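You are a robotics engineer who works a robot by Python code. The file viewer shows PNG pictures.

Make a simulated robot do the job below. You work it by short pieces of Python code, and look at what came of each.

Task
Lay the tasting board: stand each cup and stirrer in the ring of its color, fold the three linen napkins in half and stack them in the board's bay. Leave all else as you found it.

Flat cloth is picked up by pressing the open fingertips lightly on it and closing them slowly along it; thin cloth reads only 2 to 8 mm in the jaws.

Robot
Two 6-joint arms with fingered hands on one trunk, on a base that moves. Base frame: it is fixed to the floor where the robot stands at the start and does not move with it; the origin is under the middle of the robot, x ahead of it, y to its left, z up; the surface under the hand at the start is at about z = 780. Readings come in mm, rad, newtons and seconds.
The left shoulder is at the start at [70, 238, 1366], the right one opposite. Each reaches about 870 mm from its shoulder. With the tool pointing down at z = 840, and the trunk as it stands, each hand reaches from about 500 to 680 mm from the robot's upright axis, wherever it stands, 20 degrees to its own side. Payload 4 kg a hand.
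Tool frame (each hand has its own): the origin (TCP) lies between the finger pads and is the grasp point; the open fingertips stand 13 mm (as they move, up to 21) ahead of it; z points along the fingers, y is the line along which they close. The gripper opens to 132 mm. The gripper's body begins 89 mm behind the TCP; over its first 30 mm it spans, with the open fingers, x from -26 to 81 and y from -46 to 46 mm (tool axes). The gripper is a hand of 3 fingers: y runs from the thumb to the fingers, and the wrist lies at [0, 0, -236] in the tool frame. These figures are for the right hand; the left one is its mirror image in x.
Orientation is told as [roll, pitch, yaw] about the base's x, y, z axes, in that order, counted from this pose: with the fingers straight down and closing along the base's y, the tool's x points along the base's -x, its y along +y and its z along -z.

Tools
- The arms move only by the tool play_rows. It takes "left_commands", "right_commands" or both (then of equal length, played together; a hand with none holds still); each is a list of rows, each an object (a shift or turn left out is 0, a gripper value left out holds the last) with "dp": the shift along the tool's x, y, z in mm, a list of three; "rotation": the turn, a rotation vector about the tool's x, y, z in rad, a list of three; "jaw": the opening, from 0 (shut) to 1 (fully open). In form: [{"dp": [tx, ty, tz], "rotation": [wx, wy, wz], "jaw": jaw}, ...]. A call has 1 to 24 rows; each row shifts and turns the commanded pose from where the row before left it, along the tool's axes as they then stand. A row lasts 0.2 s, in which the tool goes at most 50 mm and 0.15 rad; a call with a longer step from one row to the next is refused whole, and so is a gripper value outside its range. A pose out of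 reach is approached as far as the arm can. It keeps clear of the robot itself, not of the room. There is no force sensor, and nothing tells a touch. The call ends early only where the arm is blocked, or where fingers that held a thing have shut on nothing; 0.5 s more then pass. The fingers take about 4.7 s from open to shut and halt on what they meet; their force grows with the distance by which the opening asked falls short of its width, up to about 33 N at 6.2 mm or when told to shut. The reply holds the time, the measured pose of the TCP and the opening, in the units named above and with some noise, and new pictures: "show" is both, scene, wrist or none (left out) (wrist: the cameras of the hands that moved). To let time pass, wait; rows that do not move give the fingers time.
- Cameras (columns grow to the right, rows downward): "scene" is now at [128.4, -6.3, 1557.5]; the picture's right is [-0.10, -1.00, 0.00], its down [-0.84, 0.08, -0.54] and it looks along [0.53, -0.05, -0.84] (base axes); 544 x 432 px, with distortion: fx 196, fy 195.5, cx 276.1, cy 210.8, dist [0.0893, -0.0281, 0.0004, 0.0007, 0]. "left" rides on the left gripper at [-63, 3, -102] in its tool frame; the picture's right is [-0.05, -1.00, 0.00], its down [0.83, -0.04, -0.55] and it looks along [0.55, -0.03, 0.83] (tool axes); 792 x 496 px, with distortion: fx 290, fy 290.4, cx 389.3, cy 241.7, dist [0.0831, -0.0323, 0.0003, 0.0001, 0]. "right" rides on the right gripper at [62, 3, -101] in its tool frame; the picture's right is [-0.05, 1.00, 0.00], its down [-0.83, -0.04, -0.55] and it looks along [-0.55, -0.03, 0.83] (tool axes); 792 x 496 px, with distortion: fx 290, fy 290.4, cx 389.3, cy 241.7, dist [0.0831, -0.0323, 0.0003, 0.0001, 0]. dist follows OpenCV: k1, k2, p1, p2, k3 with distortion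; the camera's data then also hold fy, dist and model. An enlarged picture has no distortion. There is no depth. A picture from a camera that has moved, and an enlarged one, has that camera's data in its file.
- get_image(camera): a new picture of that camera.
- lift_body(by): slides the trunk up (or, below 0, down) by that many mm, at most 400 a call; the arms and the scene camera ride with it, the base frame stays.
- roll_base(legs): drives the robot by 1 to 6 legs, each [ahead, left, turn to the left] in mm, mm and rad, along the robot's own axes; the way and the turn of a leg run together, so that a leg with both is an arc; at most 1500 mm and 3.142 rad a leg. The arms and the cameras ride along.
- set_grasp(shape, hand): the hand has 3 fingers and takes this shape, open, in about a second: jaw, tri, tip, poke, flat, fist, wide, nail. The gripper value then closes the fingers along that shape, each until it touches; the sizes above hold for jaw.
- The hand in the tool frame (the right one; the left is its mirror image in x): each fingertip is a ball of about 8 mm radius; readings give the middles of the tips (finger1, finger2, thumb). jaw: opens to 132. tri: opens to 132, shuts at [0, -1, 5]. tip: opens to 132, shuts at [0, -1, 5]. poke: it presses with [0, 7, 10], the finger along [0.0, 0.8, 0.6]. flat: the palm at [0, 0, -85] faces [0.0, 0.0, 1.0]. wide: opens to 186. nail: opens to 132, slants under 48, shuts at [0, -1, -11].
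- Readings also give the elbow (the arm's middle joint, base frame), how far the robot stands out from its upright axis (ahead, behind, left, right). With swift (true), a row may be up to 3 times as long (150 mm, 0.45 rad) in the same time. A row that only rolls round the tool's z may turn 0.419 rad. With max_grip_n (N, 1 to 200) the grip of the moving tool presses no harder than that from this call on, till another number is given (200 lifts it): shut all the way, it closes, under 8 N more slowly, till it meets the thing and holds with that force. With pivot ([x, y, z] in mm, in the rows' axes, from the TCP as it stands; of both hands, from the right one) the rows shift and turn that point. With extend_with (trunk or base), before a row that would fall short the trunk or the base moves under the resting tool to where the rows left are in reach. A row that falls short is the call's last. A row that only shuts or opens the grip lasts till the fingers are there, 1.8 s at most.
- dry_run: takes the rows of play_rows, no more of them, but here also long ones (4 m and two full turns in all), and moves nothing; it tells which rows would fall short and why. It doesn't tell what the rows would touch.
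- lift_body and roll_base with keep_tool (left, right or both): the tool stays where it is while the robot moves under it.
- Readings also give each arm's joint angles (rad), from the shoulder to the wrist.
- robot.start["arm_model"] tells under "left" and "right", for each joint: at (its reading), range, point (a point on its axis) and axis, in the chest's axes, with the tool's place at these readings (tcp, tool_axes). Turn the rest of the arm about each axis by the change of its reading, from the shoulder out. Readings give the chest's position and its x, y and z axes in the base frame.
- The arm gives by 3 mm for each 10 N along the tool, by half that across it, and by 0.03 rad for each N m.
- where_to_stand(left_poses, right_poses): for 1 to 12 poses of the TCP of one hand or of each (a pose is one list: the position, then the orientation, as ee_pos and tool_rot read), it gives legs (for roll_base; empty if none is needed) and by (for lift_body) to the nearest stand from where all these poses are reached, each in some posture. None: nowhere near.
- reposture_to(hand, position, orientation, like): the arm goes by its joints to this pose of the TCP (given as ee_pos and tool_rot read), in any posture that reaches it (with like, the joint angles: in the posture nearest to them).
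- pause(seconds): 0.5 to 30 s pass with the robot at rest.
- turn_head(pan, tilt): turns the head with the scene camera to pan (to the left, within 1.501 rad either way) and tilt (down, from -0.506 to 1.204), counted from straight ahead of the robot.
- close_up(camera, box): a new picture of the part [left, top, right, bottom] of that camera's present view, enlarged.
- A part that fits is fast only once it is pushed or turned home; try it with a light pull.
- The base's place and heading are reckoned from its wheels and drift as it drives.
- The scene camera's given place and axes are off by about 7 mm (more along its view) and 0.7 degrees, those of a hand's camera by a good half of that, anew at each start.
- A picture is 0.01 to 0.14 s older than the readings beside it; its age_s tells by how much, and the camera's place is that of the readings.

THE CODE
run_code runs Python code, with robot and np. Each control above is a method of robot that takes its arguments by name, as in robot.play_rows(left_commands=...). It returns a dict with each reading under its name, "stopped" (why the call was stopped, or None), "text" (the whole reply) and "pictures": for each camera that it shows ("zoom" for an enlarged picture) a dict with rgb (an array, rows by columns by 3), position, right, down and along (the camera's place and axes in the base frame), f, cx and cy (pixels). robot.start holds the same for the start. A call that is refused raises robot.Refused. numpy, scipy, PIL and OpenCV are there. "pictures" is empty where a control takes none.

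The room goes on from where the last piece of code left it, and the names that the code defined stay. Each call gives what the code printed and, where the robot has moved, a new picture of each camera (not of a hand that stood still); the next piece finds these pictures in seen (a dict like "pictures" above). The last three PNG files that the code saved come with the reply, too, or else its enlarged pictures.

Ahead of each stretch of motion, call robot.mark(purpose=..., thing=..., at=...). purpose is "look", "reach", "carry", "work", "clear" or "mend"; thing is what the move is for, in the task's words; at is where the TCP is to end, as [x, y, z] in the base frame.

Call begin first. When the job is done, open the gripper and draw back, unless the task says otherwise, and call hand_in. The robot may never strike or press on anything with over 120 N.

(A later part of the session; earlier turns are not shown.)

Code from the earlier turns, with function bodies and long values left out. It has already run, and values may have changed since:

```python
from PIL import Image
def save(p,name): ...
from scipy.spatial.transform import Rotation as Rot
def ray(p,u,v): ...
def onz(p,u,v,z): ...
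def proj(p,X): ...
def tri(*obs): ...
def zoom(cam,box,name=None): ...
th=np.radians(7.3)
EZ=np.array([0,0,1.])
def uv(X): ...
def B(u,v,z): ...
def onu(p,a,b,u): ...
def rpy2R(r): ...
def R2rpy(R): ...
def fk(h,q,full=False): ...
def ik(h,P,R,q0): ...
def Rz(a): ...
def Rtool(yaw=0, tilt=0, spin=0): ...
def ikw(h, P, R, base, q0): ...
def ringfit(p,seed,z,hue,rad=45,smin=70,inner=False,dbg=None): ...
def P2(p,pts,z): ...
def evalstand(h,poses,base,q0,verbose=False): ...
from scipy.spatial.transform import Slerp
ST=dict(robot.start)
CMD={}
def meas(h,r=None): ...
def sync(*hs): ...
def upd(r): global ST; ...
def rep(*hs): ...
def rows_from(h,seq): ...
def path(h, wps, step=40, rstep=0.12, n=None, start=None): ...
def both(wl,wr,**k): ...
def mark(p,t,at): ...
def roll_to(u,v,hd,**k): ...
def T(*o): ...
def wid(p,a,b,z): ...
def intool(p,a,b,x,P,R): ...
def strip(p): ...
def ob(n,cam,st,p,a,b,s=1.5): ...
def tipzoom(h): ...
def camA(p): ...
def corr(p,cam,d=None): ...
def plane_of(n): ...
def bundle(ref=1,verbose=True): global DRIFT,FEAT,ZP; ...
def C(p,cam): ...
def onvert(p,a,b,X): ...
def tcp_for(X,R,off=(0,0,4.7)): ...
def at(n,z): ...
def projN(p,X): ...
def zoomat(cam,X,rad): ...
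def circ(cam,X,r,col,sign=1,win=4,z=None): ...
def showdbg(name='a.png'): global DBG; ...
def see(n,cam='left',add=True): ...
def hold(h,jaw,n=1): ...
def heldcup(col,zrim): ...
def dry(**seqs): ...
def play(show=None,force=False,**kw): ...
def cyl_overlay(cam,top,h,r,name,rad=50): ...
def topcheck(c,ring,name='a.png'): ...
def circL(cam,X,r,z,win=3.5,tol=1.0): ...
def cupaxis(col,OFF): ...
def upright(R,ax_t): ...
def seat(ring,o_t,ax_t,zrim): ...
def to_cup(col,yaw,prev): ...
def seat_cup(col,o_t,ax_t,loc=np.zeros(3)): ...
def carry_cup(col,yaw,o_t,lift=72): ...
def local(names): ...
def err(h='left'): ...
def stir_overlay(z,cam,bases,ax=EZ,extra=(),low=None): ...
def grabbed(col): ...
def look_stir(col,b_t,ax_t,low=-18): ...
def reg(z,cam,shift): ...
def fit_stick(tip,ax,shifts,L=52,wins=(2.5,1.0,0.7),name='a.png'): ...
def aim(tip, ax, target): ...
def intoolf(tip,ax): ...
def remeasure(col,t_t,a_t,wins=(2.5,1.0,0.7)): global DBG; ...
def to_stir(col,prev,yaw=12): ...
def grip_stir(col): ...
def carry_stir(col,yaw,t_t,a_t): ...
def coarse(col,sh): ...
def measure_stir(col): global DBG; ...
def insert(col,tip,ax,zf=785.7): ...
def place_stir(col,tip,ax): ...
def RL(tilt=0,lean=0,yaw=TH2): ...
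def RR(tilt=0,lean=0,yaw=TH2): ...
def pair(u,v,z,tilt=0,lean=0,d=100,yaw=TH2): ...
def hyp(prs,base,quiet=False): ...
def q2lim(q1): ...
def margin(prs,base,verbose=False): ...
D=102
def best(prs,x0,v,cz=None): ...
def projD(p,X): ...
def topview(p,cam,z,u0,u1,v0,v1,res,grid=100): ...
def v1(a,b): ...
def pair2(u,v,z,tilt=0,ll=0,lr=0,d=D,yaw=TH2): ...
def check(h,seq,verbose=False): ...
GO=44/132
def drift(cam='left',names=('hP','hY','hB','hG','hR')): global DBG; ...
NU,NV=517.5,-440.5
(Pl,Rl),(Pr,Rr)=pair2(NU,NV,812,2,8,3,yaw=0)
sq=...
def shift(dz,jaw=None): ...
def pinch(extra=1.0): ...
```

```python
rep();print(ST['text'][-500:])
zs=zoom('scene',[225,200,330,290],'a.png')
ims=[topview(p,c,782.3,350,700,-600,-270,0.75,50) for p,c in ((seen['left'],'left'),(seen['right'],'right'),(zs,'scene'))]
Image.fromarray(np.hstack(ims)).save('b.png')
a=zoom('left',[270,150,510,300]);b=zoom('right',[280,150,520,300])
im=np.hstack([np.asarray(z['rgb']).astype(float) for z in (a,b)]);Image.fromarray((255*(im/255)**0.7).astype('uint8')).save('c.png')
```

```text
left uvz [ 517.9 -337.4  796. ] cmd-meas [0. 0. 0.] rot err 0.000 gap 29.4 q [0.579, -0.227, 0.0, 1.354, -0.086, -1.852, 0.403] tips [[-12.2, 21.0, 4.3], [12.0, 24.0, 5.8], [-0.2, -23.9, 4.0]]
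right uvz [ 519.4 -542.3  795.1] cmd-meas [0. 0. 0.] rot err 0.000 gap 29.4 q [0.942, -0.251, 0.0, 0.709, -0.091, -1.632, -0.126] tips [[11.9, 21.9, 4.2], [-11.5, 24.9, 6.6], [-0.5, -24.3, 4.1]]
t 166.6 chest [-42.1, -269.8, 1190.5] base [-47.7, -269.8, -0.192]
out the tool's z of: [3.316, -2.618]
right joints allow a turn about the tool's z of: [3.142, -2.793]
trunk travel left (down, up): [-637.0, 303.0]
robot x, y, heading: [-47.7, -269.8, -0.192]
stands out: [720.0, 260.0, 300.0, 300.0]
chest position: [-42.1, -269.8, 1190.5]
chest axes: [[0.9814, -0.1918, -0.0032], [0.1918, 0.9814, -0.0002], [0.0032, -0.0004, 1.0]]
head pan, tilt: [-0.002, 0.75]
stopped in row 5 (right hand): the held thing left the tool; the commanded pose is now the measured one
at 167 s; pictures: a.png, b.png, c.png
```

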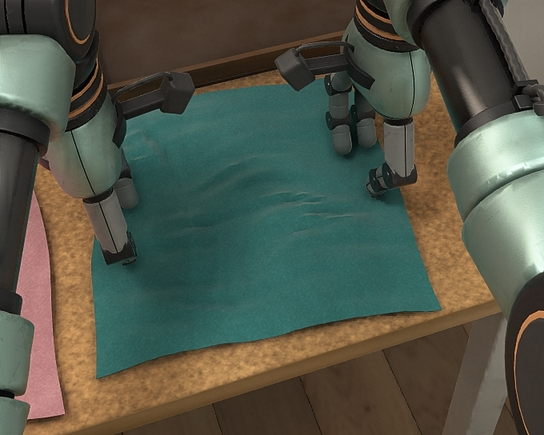

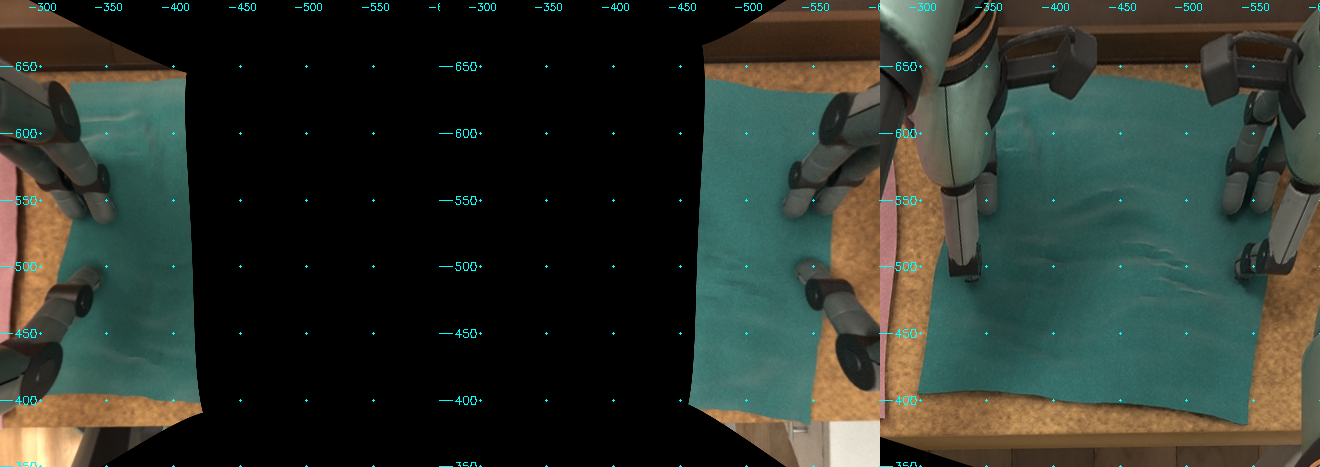

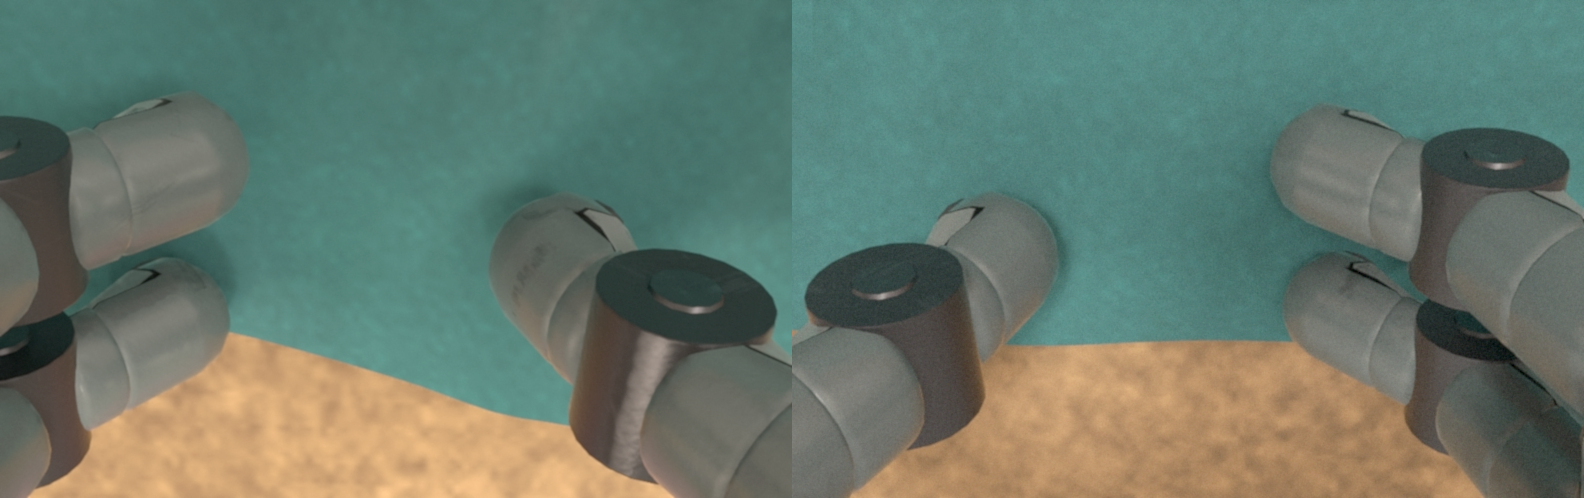

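```python
def tips_world(h):
    P,R=meas(h);return np.array([uv(P+R@np.array(t)) for t in ST[h+'_fingertips']])
print(tips_world('left'),tips_world('right'))
NU,NV,NY,DD=514.3,-442,-4,97
def pinchposes(z,gap,ll=8,lr=0,bias=0.3):
    out=[]
    for h,lean,sg in (('left',ll,1),('right',lr,-1)):
        tau=np.degrees(np.arctan((0.9+bias+12*np.sin(np.radians(lean)))/(gap+17)))
        R=RL(tau,sg*lean,NY);c=B(NU,NV,z)+sg*DD*Rz(th+np.radians(NY))[:,1]
        # c is where the thumb's and the lowest finger's ball centres lie on average
        m=(R@np.array([0,-(gap/2+9),4.1])+R@np.array([sg*12*(1 if lean>0 else 0),gap/2+8,5]))/2
        off=R@np.array([0,-0.5,4.5]);off[2]=m[2];out.append((c-off,R))
    return out
ZC=790.3   # ball centres' height at the first touch
G0=88
(Pl,Rl),(Pr,Rr)=pinchposes(ZC+10,G0)
sq={}
for h,P,R in (('left',Pl,Rl),('right',Pr,Rr)):
    P0,R0_=CMD[h];sq[h]=[(P0+EZ*6,R0_,None),(P0+EZ*13,R0_,None)]+path(h,[(P,R,G0/132)],n=4,start=(P0+EZ*13,R0_))+[(P,R,G0/132)]
    check(h,sq[h])
mark('mend','teal napkin',Pl-EZ*11)
play(**sq);rep()
E0={h:err(h) for h in CMD}
def edges(name='b.png',u0=350,u1=700,v0=-600,v1=-270,box=[225,195,330,295]):
    zs=zoom('scene',box);L=robot.get_image(camera='left')['pictures']['left'];Rr_=robot.get_image(camera='right')['pictures']['right']
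    a,b,c=[topview(p,cm,782.3,u0,u1,v0,v1,0.6,50) for p,cm in ((L,'left'),(Rr_,'right'),(zs,'scene'))]
    w=a.shape[1]//2;Image.fromarray(np.hstack([a[:,:w],b[:,w:],c])).save(name);return zs
edges()
```

```text
[[ 538.9 -350.2  794.1]
 [ 542.2 -326.4  789.5]
 [ 494.2 -338.1  791.2]] [[ 541.4 -530.2  792.4]
 [ 544.6 -553.4  788.8]
 [ 495.3 -542.6  790.1]]
left n 7 err 0.0 margin 0.13 body 0.020 maxdq 0.02 q [0.63, -0.22, 0.0, 1.29, -0.06, -1.86, 0.35]
right n 7 err 0.0 margin 0.12 body 0.040 maxdq 0.04 q [0.93, -0.28, 0.0, 0.76, -0.17, -1.69, -0.04]
left uvz [ 521.7 -345.1  804.5] cmd-meas [-0.2  0.4  1.2] rot err 0.004 gap 84.8 q [0.616, -0.229, 0.0, 1.319, -0.066, -1.864, 0.353] tips [[-11.6, 52.3, 5.0], [12.4, 51.7, 5.4], [0.1, -53.3, 3.7]]
right uvz [ 507.  -537.8  803.9] cmd-meas [ 1. -1.  1.] rot err 0.007 gap 87.0 q [0.89, -0.291, 0.0, 0.824, -0.187, -1.712, -0.054] tips [[12.1, 51.5, 6.1], [-11.7, 51.7, 4.8], [0.1, -52.2, 4.1]]
t 168.9 chest [-41.9, -269.9, 1190.5] base [-47.7, -269.8, -0.192]
at 169 s; pictures: scene, right, left, b.png
```

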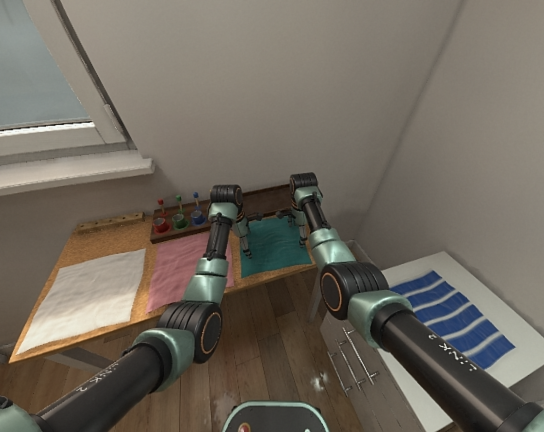

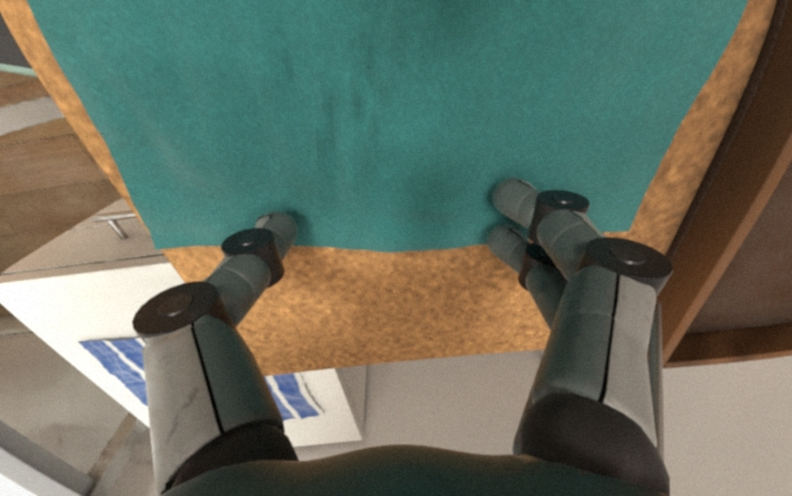

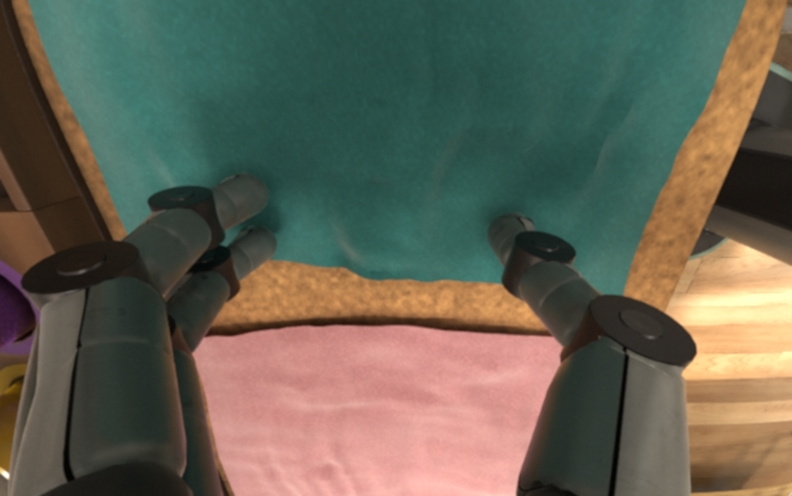

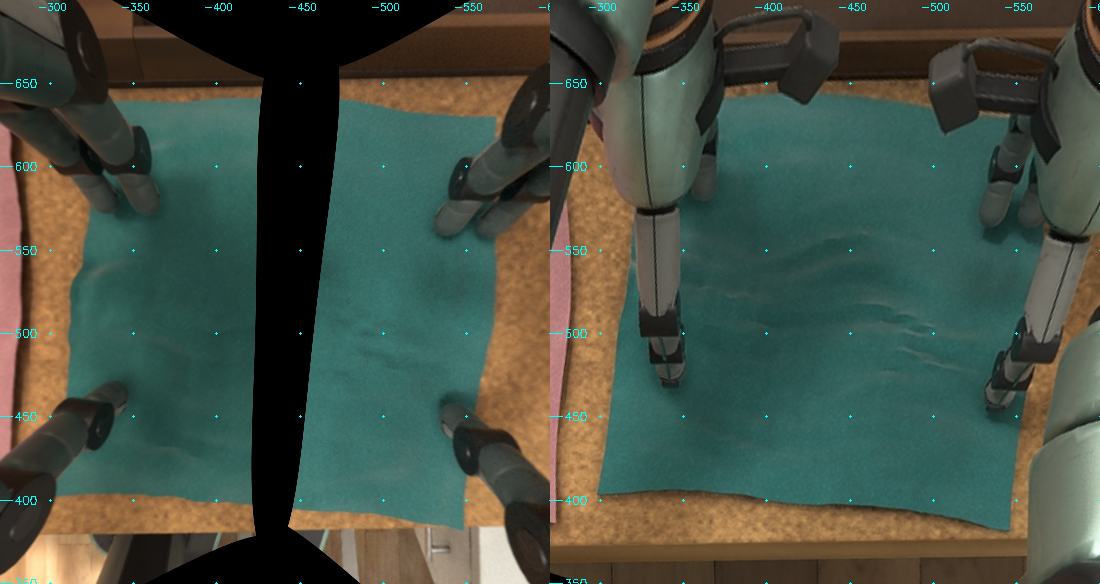

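```python
print(tips_world('left'),tips_world('right'))
def pinchposes(z,gap,ll=8,lr=0,bias=0.8):
    out={}
    for h,lean,sg in (('left',ll,1),('right',lr,-1)):
        tau=np.degrees(np.arctan((0.9+bias+12*np.sin(np.radians(lean)))/(gap+17)))
        R=RL(tau,sg*lean,NY);c=B(NU,NV,z)+sg*DD*Rz(th+np.radians(NY))[:,1]
        m=(R@np.array([0,-(gap/2+9),4.1])+R@np.array([sg*12*(1 if lean>0 else 0),gap/2+8,5]))/2
        off=R@np.array([0,-0.5,4.5]);off[2]=m[2];out[h]=(c-off+E0[h],R)
    return out
def seqs(zs,gaps,jaws,**k):
    pp=[pinchposes(z,g,**k) for z,g in zip(zs,gaps)]
    return {h:[(p[h][0],p[h][1],j) for p,j in zip(pp,jaws)] for h in ('left','right')}
ZP_=787.2
mark('work','teal napkin',pinchposes(ZP_,60)['left'][0])
play(**seqs([794,789.5,ZP_],[G0]*3,[None]*3));rep();print(tips_world('left'),tips_world('right'))
gs=[83,78,73,68,63,58]
play(**seqs([ZP_]*6,gs,[g/132 for g in gs]),max_grip_n=200);rep();print(tips_world('left'),tips_world('right'))
zs=edges();save(zs,'a.png')
```

```text
[[ 573.1 -360.9  802.8]
 [ 574.2 -337.2  798.9]
 [ 468.6 -341.8  799.2]] [[ 559.3 -529.2  798.6]
 [ 557.8 -553.   800. ]
 [ 455.  -534.2  798.9]]
left uvz [ 521.4 -344.9  794.8] cmd-meas [-0.1  0.8 -1.1] rot err 0.006 gap 84.8 q [0.607, -0.225, 0.0, 1.302, -0.063, -1.838, 0.351] tips [[-11.6, 52.3, 5.0], [12.4, 51.7, 5.4], [0.1, -53.3, 3.7]]
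right uvz [ 507.9 -539.3  794. ] cmd-meas [ 1.1 -0.5 -1.3] rot err 0.005 gap 87.0 q [0.899, -0.284, 0.0, 0.777, -0.18, -1.676, -0.051] tips [[12.1, 51.5, 6.1], [-11.7, 51.7, 4.8], [0.1, -53.8, 3.7]]
t 169.8 chest [-42.7, -269.8, 1190.7] base [-47.7, -269.8, -0.192]
[[ 572.8 -360.8  793.1]
 [ 574.  -337.1  789.2]
 [ 468.3 -341.6  789.5]] [[ 560.2 -530.7  788.7]
 [ 558.8 -554.5  790.1]
 [ 454.3 -535.6  789.4]]
left uvz [ 519.8 -344.9  795.2] cmd-meas [ 1.4  0.8 -1.5] rot err 0.009 gap 66.9 q [0.599, -0.229, 0.0, 1.316, -0.07, -1.836, 0.347] tips [[-12.6, 38.2, 5.4], [12.5, 37.2, 5.4], [0.4, -47.4, 4.1]]
right uvz [ 509.  -539.   794.7] cmd-meas [-0.1 -0.9 -2. ] rot err 0.004 gap 58.2 q [0.895, -0.284, 0.0, 0.785, -0.178, -1.67, -0.051] tips [[11.8, 36.7, 5.2], [-12.2, 37.6, 4.8], [-0.7, -37.4, 3.3]]
t 171.4 chest [-43.4, -269.7, 1190.6] base [-47.7, -269.8, -0.192]
[[ 557.1 -360.9  793.1]
 [ 558.  -336.   789.5]
 [ 472.7 -341.8  789.3]] [[ 546.6 -529.7  790.4]
 [ 545.8 -553.7  790.9]
 [ 471.8 -537.1  790.4]]
at 171 s; pictures: scene, right, left, b.png, a.png
```

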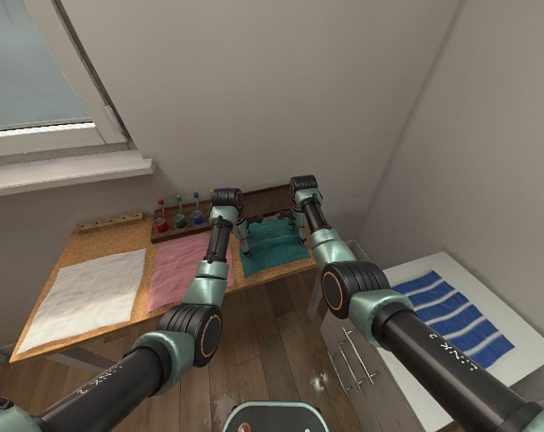

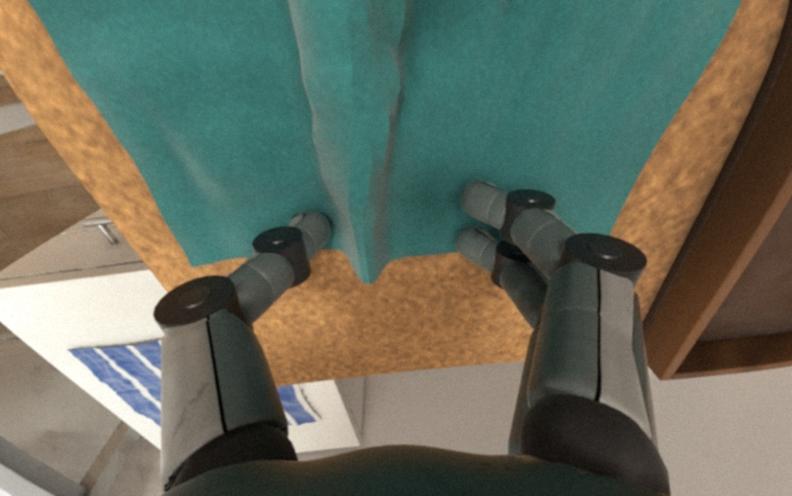

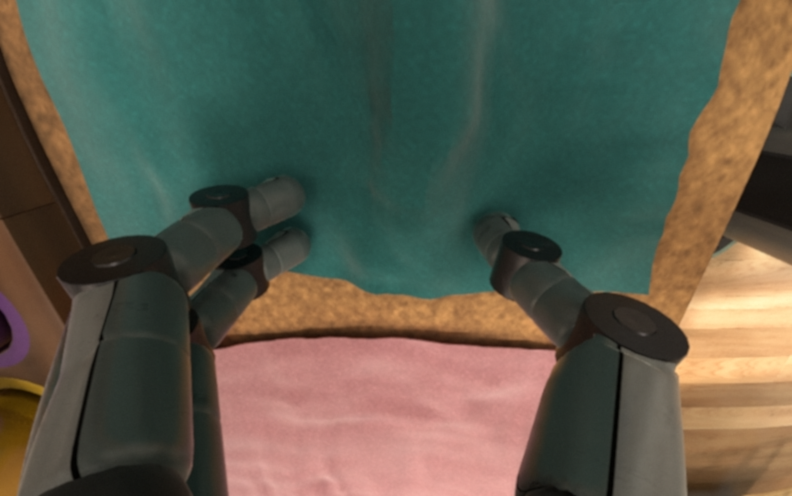

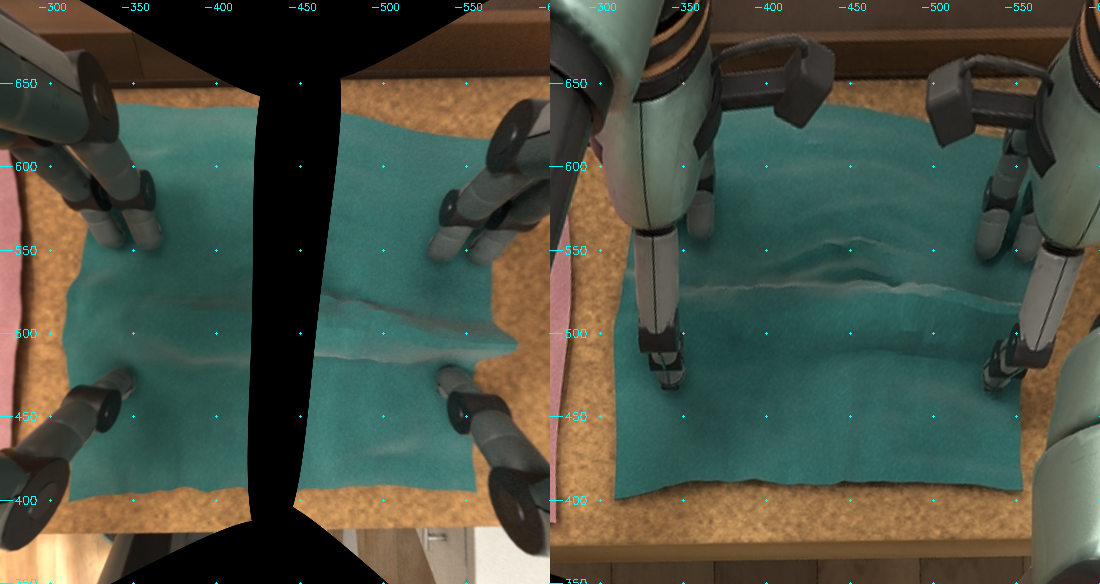

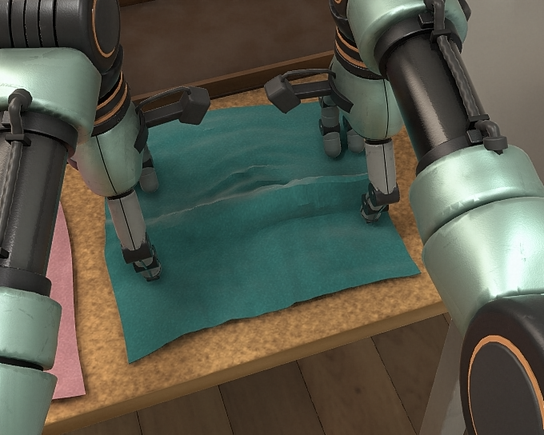

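```python
def pinchpose(h,z,gap,lean,bias):
    sg=1 if h=='left' else -1
    tau=np.degrees(np.arctan((0.9+bias+12*np.sin(np.radians(lean)))/(gap+17)))
    R=RL(tau,sg*lean,NY);c=B(NU,NV,z)+sg*DD*Rz(th+np.radians(NY))[:,1]
    m=(R@np.array([0,-(gap/2+9),4.1])+R@np.array([sg*12*(1 if lean>0 else 0),gap/2+8,5]))/2
    off=R@np.array([0,-0.5,4.5]);off[2]=m[2];return c-off+E0[h],R
def closing(gs,L,Rr_):
    return {h:[(*pinchpose(h,a[0],max(g,20),a[1],a[2]),g/132) for g in gs] for h,a in (('left',L),('right',Rr_))}
play(**closing([54,49,44,39,34],(788.0,8,-0.3),(787.8,0,0.5)));rep();print(tips_world('left'),tips_world('right'))
zs=edges();save(zs,'a.png')
```

```text
left uvz [ 522.3 -344.2  795.4] cmd-meas [-1.1 -0.  -0.9] rot err 0.005 gap 31.4 q [0.597, -0.23, 0.0, 1.319, -0.082, -1.829, 0.344] tips [[-12.3, 23.9, 4.7], [12.1, 24.1, 4.6], [-0.3, -22.6, 4.8]]
right uvz [ 509.3 -539.7  794.8] cmd-meas [-0.3 -0.1 -1.5] rot err 0.005 gap 33.0 q [0.888, -0.284, 0.0, 0.799, -0.183, -1.672, -0.052] tips [[11.9, 24.5, 4.7], [-11.7, 24.9, 4.3], [-0.1, -24.1, 5.1]]
t 173.0 chest [-42.5, -269.7, 1190.6] base [-47.6, -269.8, -0.192]
[[ 545.3 -358.7  793.6]
 [ 547.4 -334.6  790.3]
 [ 499.9 -343.5  789.6]] [[ 534.7 -529.5  790.8]
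 [ 533.4 -553.1  791.3]
 [ 485.4 -538.1  789. ]]
at 173 s; pictures: scene, right, left, b.png, a.png
```

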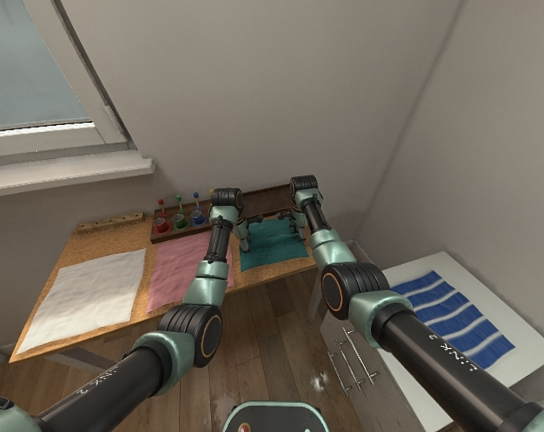

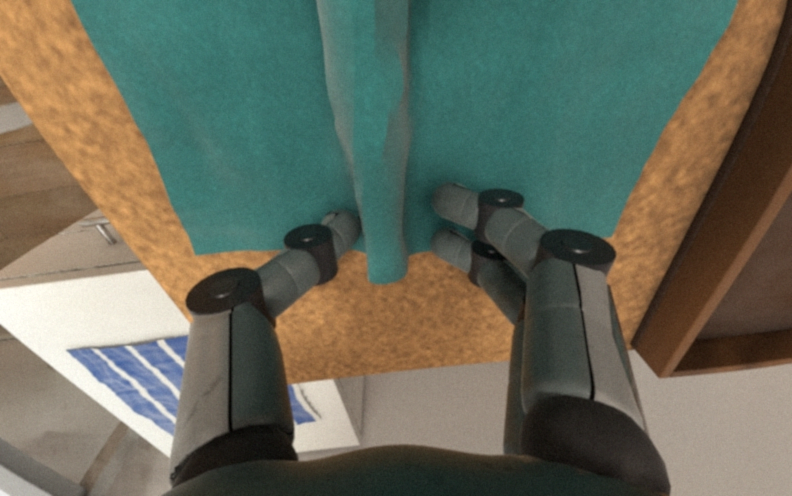

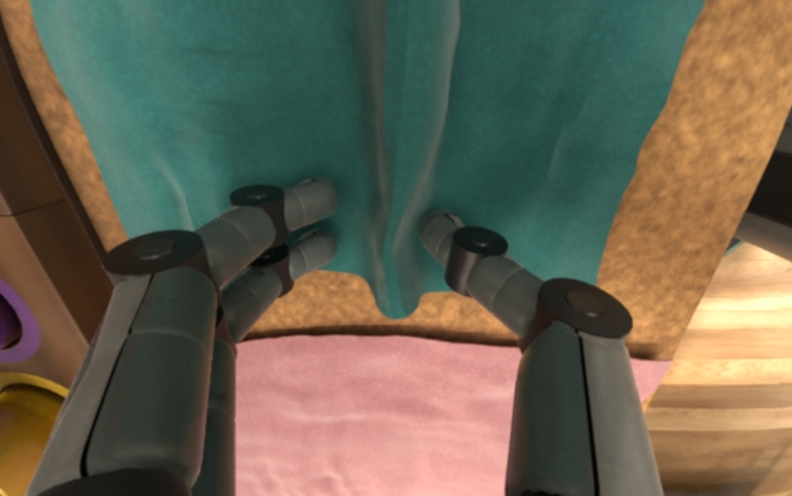

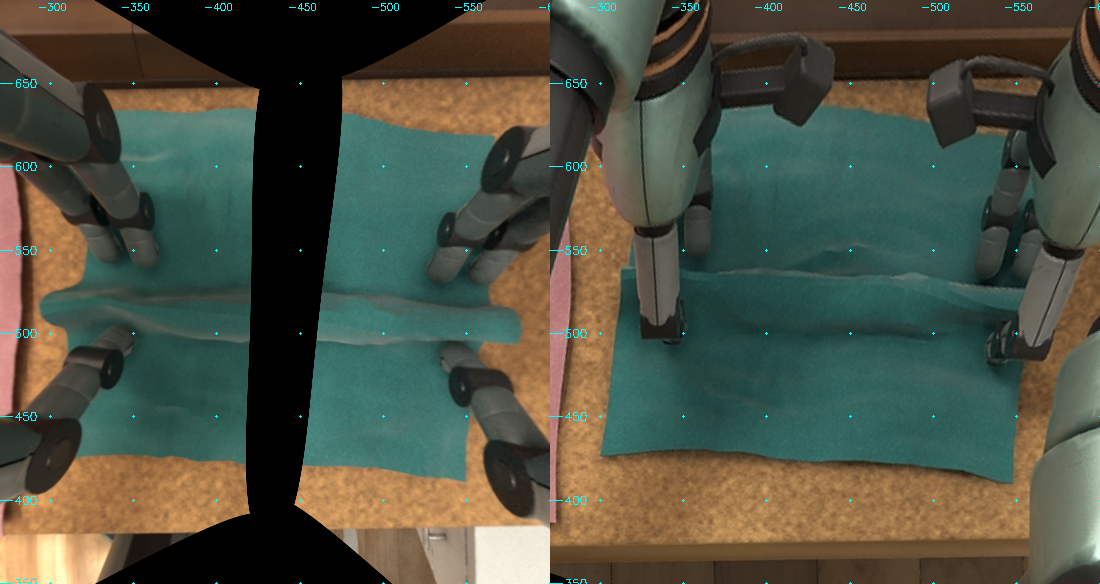

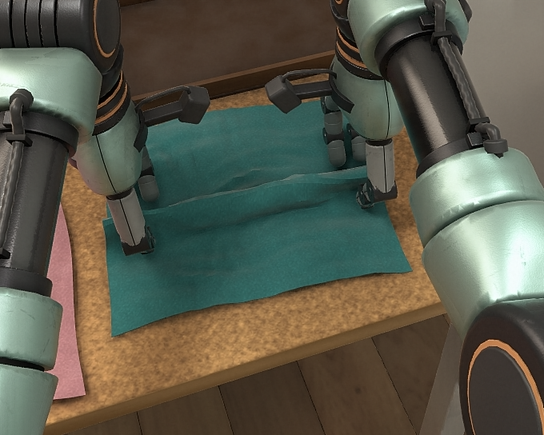

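```python
sq=closing([32,28,23,18],(788.2,8,-2.2),(788.2,0,-2.4))
for h in sq: sq[h][0]=(sq[h][0][0],sq[h][0][1],None)
play(**sq);rep();print(tips_world('left'),tips_world('right'))
zs=edges();save(zs,'a.png')
```

```text
left uvz [ 521.7 -344.2  794.8] cmd-meas [-0.3 -0.  -0.1] rot err 0.004 gap 12.5 q [0.621, -0.22, 0.0, 1.281, -0.058, -1.848, 0.354] tips [[-12.6, 7.3, 2.3], [11.4, 8.3, 1.4], [-0.1, -4.2, -2.1]]
right uvz [ 508.6 -539.   793.3] cmd-meas [ 0.6 -0.8  0.4] rot err 0.008 gap 13.8 q [0.977, -0.276, 0.0, 0.634, -0.154, -1.658, -0.031] tips [[12.0, 10.0, 2.2], [-12.4, 11.4, 3.3], [0.0, -4.5, -1.1]]
t 174.5 chest [-42.3, -269.8, 1190.6] base [-47.8, -269.8, -0.192]
[[ 528.1 -357.5  794.4]
 [ 530.8 -333.7  791.9]
 [ 517.5 -343.7  796.8]] [[ 519.4 -527.7  790.8]
 [ 519.  -552.1  789.6]
 [ 504.2 -538.7  794.5]]
at 175 s; pictures: scene, right, left, b.png, a.png
```

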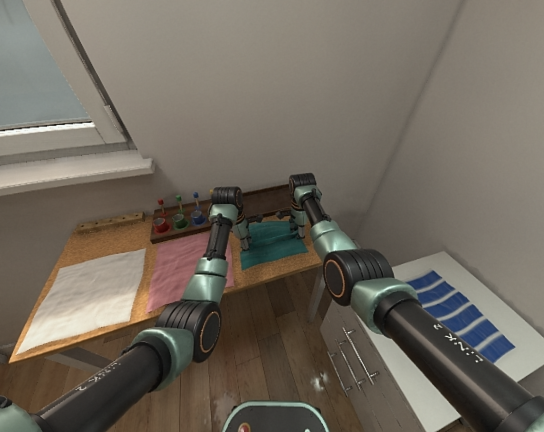

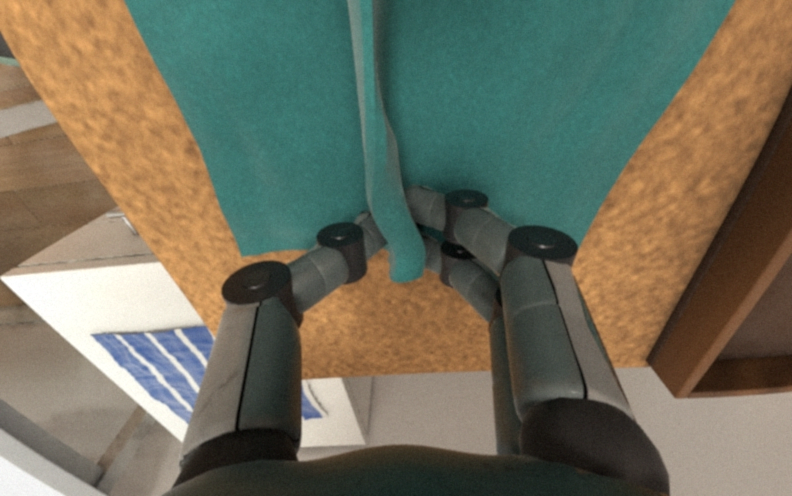

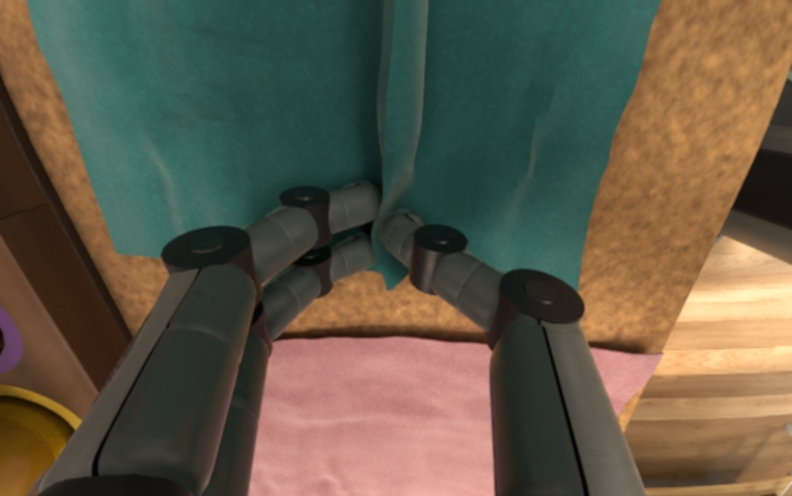

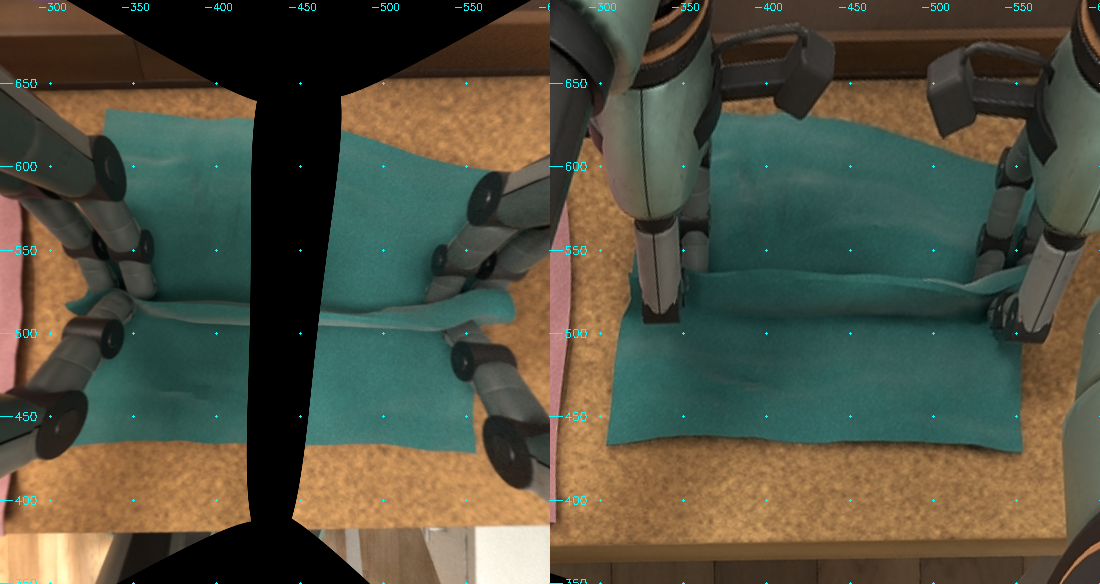

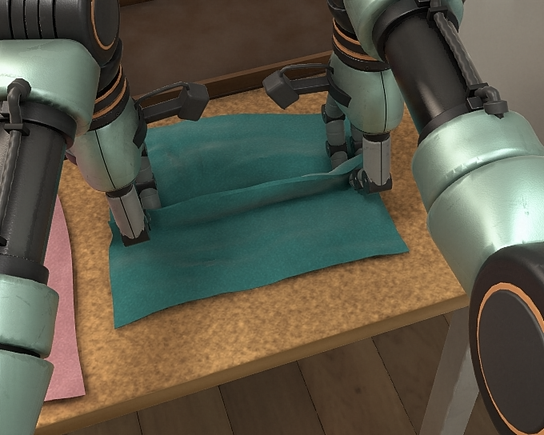

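```python
def lp(du,z,gap,bias,lean=8):
    P,R=pinchpose('left',z,gap,lean,bias);return P+Rz(th+np.radians(NY))[:,0]*du,R
mark('mend','teal napkin',lp(20,790,20,-2)[0])
s=[(*lp(1,791.5,30,-2.2),30/132),(*lp(4,792.5,30,-2.5),30/132),(*lp(4,792.5,30,-2.5),30/132),(*lp(4,788.3,30,-3),None)]
play(left=s);rep('left');print(tips_world('left'))
zs=edges();save(zs,'a.png')
```

```text
left uvz [ 526.1 -344.5  796. ] cmd-meas [-0.6  0.1 -1.2] rot err 0.004 gap 31.0 q [0.651, -0.208, 0.0, 1.236, -0.033, -1.848, 0.363] tips [[-12.3, 22.6, 4.8], [11.7, 22.4, 4.8], [0.3, -23.5, 3.9]]
t 176.7 chest [-42.9, -269.8, 1190.6] base [-47.7, -269.8, -0.192]
[[ 547.7 -358.9  792.9]
 [ 549.2 -335.2  789.5]
 [ 502.6 -343.1  792.2]]
at 177 s; pictures: scene, right, left, b.png, a.png
```

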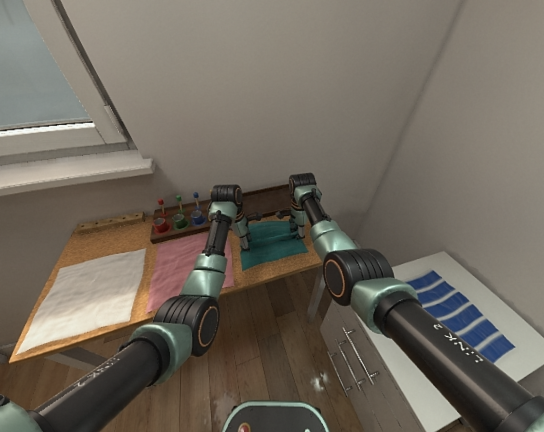

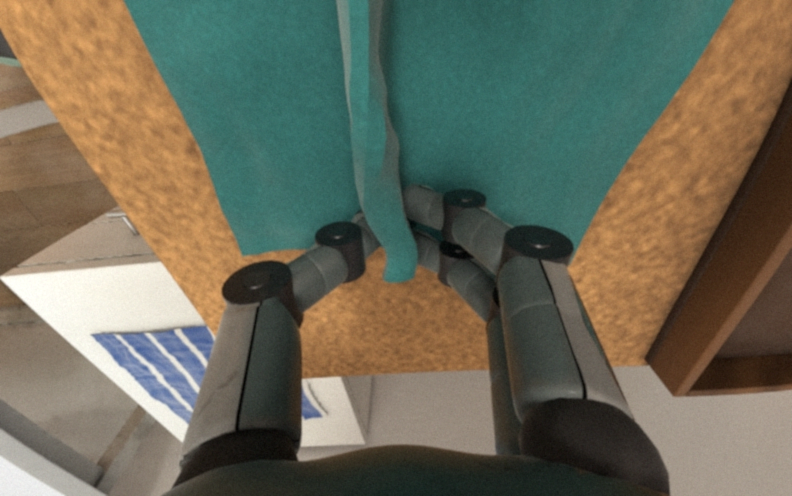

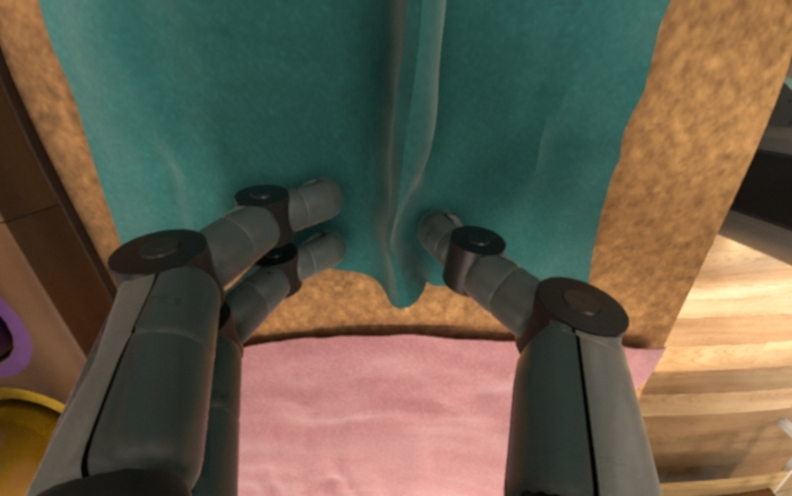

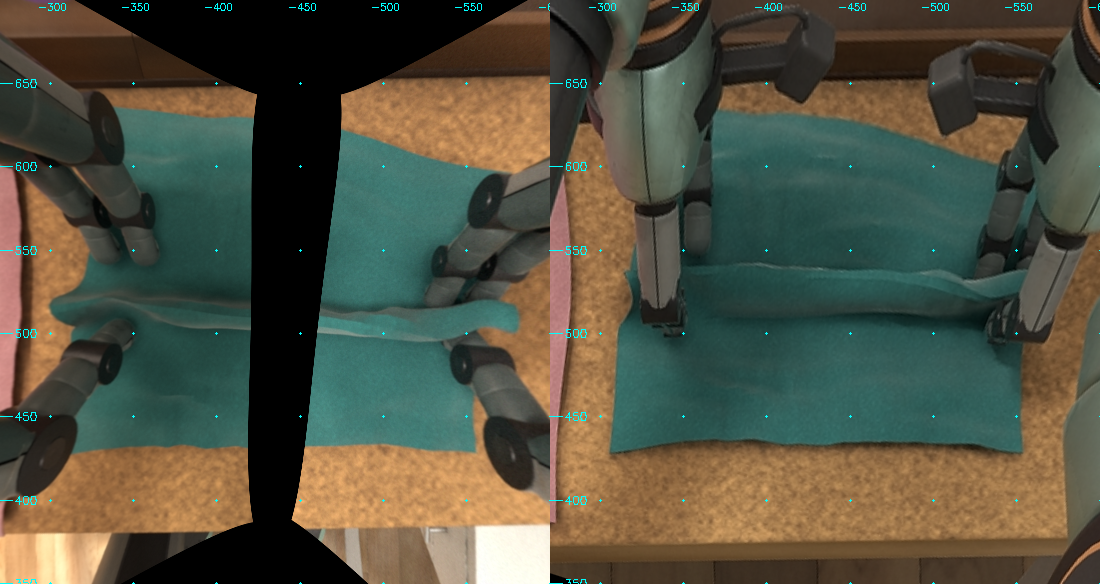

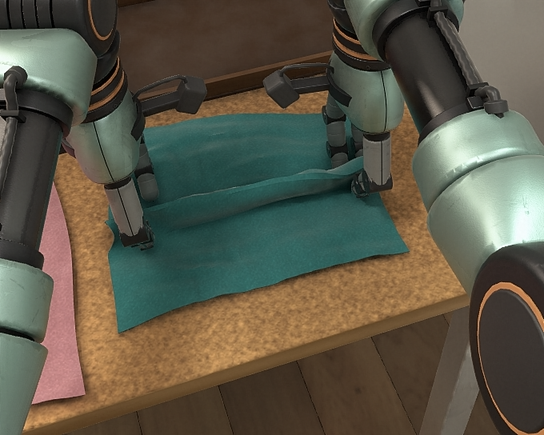

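```python
P0,R0_=CMD['left'];f=Rz(th+np.radians(NY))[:,0]
play(left=[(P0+f*2.6*k,R0_,0.0) for k in range(1,7)]+[(P0+f*15.6,R0_,0.0)]);rep();print(tips_world('left'),tips_world('right'))
zs=edges();save(zs,'a.png')
```

```text
left uvz [ 542.  -346.2  796.9] cmd-meas [-1.   0.6 -2.1] rot err 0.010 gap 0.0 q [0.705, -0.19, 0.0, 1.15, -0.012, -1.812, 0.367] tips [[-12.4, 2.6, 5.9], [11.9, 4.2, 5.3], [0.2, -14.3, 4.6]]
right uvz [ 508.5 -539.4  794.2] cmd-meas [ 0.7 -0.4 -0.5] rot err 0.008 gap 5.8 q [0.979, -0.274, 0.0, 0.632, -0.152, -1.658, -0.031] tips [[11.8, 10.7, 4.5], [-12.3, 10.1, 4.8], [-0.1, -9.7, 4.2]]
t 178.6 chest [-43.0, -269.7, 1190.6] base [-47.7, -269.8, -0.192]
[[ 543.7 -359.4  792.8]
 [ 547.  -335.5  790. ]
 [ 527.7 -345.6  792.3]] [[ 519.8 -528.3  789.4]
 [ 517.6 -552.3  789. ]
 [ 498.7 -538.8  790.3]]
code69:10: RuntimeWarning: overflow encountered in cast
  q=projD(pc,X).astype('float32');im=cv2.remap(np.asarray(p['rgb']).astype('uint8'),q[...,0],q[...,1],cv2.INTER_LINEAR)
at 179 s; pictures: scene, left, b.png, a.png
```

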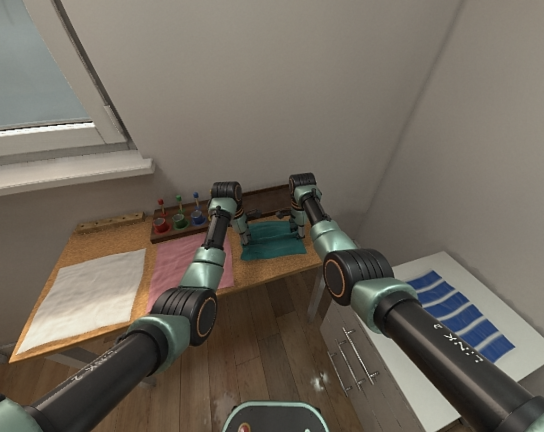

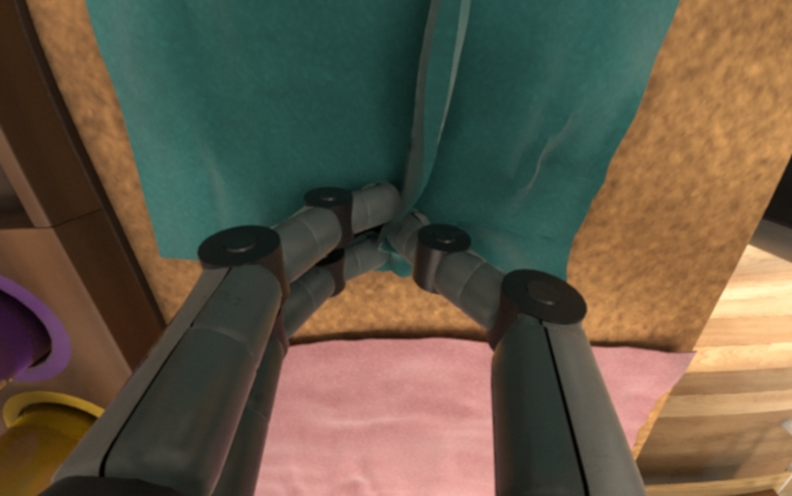

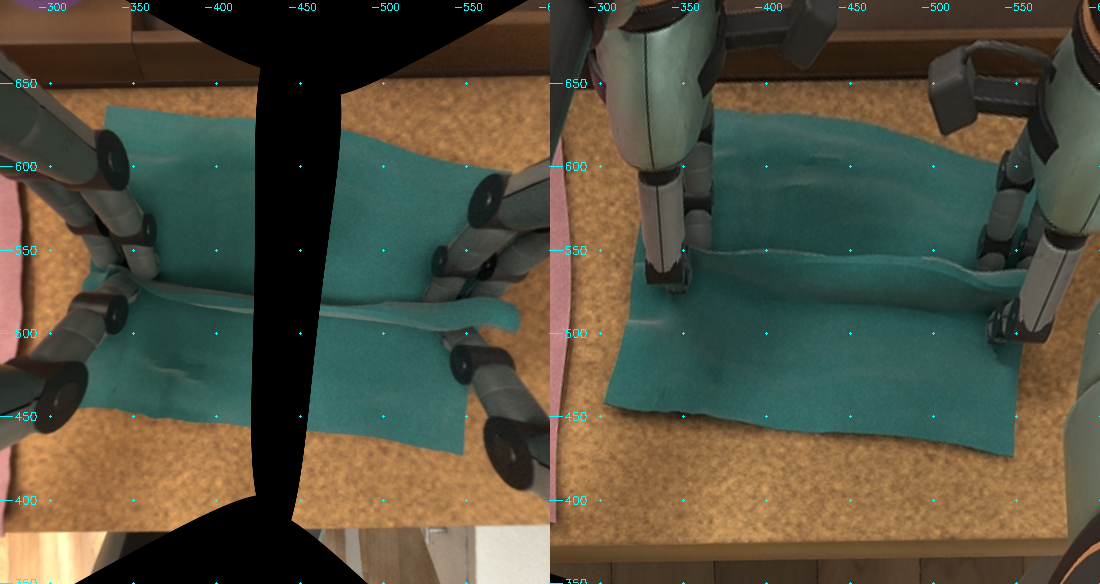

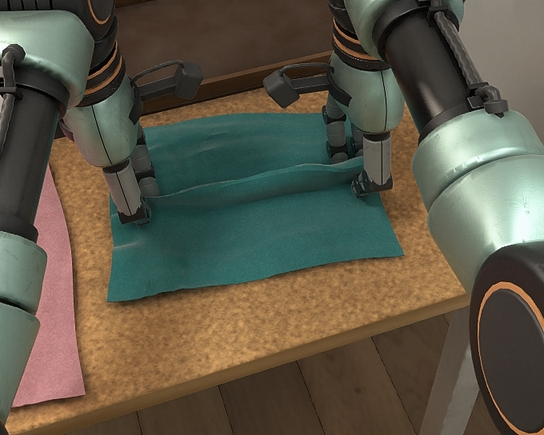

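```python
DD=96.5
def both_pairs(prs,step=25,jaw=0.0,**k):
    return both([(*p[0],jaw) for p in prs],[(*p[1],jaw) for p in prs],step=step,**k)
prs=[pair2(530,-442,830,3,9,1,DD,-6),pair2(550,-442,885,12,12,4,DD,-5),pair2(578,-442,945,22,16,7,DD,-4)]
sq=both_pairs(prs)
for h in sq: sq[h]=[(*CMD[h],0.0)]+sq[h];check(h,sq[h])
mark('work','teal napkin',prs[-1][0][0])
play(**sq);rep()
zs=zoom('scene',[215,150,345,280],'a.png')
```

```text
left n 9 err 0.0 margin 0.13 body 0.061 maxdq 0.09 q [0.72, -0.19, 0.0, 1.55, 0.0, -1.83, 0.29]
right n 9 err 0.0 margin 0.12 body 0.040 maxdq 0.14 q [0.96, -0.27, 0.0, 1.09, -0.01, -1.7, -0.08]
left uvz [ 584.6 -345.9  943.7] cmd-meas [0.1 0.1 1.3] rot err 0.004 gap 0.0 q [0.707, -0.195, 0.0, 1.581, -0.016, -1.841, 0.284] tips [[-12.3, 0.2, 5.0], [12.3, 3.9, 4.2], [0.4, -11.7, 3.8]]
right uvz [ 570.1 -537.4  944.3] cmd-meas [ 1.1 -0.9  0.7] rot err 0.006 gap 3.8 q [0.935, -0.279, 0.0, 1.147, -0.026, -1.716, -0.089] tips [[11.7, 7.0, 3.1], [-12.7, 6.1, 2.8], [0.0, -4.1, 1.0]]
t 181.7 chest [-41.7, -269.9, 1190.5] base [-47.7, -269.8, -0.192]
at 182 s; pictures: scene, right, left, a.png
```

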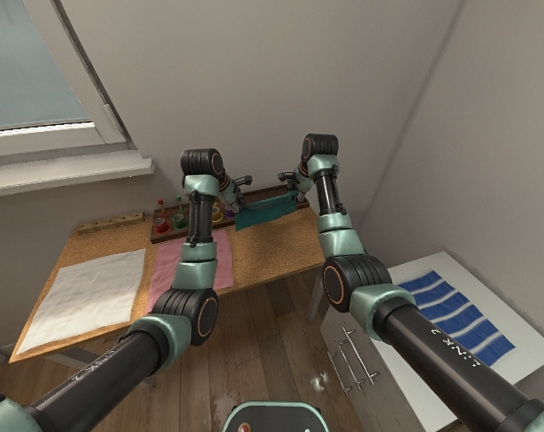

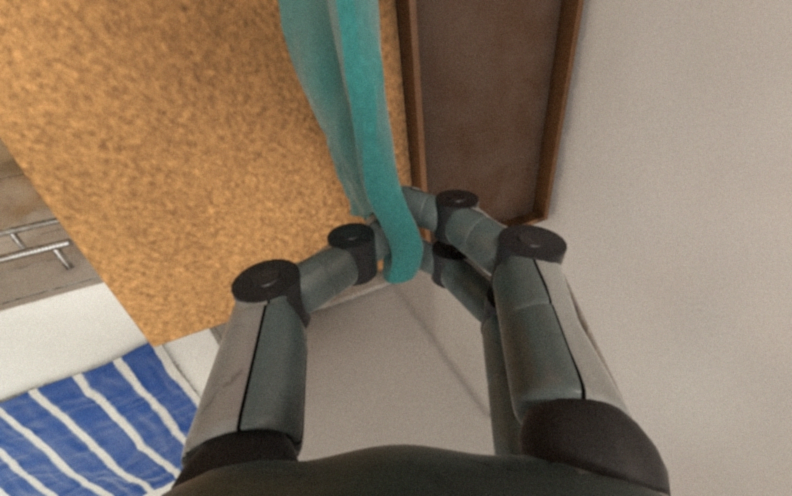

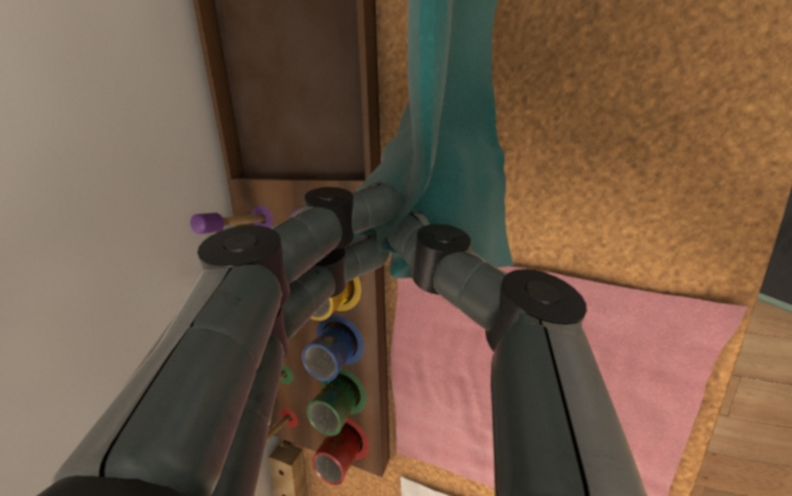

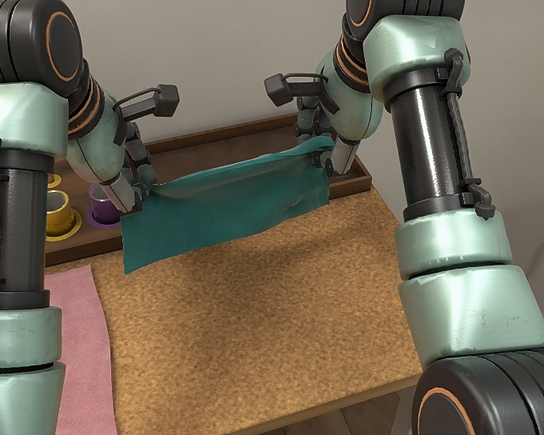

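```python
cs=C(zs,'scene');cl,cr=C(seen['left'],'left'),C(seen['right'],'right')
print('near-left',T((cs,125,275),(cl,513,266)))
print('near-right',T((cs,329,204),(cr,353,216)))
for z in (835,845,855): print(z,np.array(P2(cl,[(410,105),(385,150),(368,178),(495,5),(495,130)],z)).tolist().__repr__()[:0],np.array(P2(cl,[(410,105),(385,150),(368,178),(495,5),(495,130)],z)))
a=zoom('left',[280,0,600,300]);b=zoom('right',[240,0,560,300])
im=np.hstack([np.asarray(z['rgb']).astype(float)[:,120:680] for z in (a,b)]);Image.fromarray((255*(im/255)**0.75).astype('uint8')).save('c.png')
```

```text
near-left (array([ 530.4, -313.7,  868.5]), [0.3, 0.3])
near-right (array([ 571.7, -559.6,  862.1]), [1.9, 1.9])
835  [[ 605.  -410.4  835. ]
 [ 624.  -381.8  835. ]
 [ 638.6 -361.4  835. ]
 [ 555.2 -457.5  835. ]
 [ 548.4 -391.8  835. ]]
845  [[ 601.8 -408.8  845. ]
 [ 619.9 -381.5  845. ]
 [ 633.9 -362.1  845. ]
 [ 554.4 -453.6  845. ]
 [ 548.  -391.1  845. ]]
855  [[ 598.7 -407.1  855. ]
 [ 615.9 -381.2  855. ]
 [ 629.2 -362.8  855. ]
 [ 553.6 -449.8  855. ]
 [ 547.5 -390.3  855. ]]
at 182 s; pictures: c.png
```

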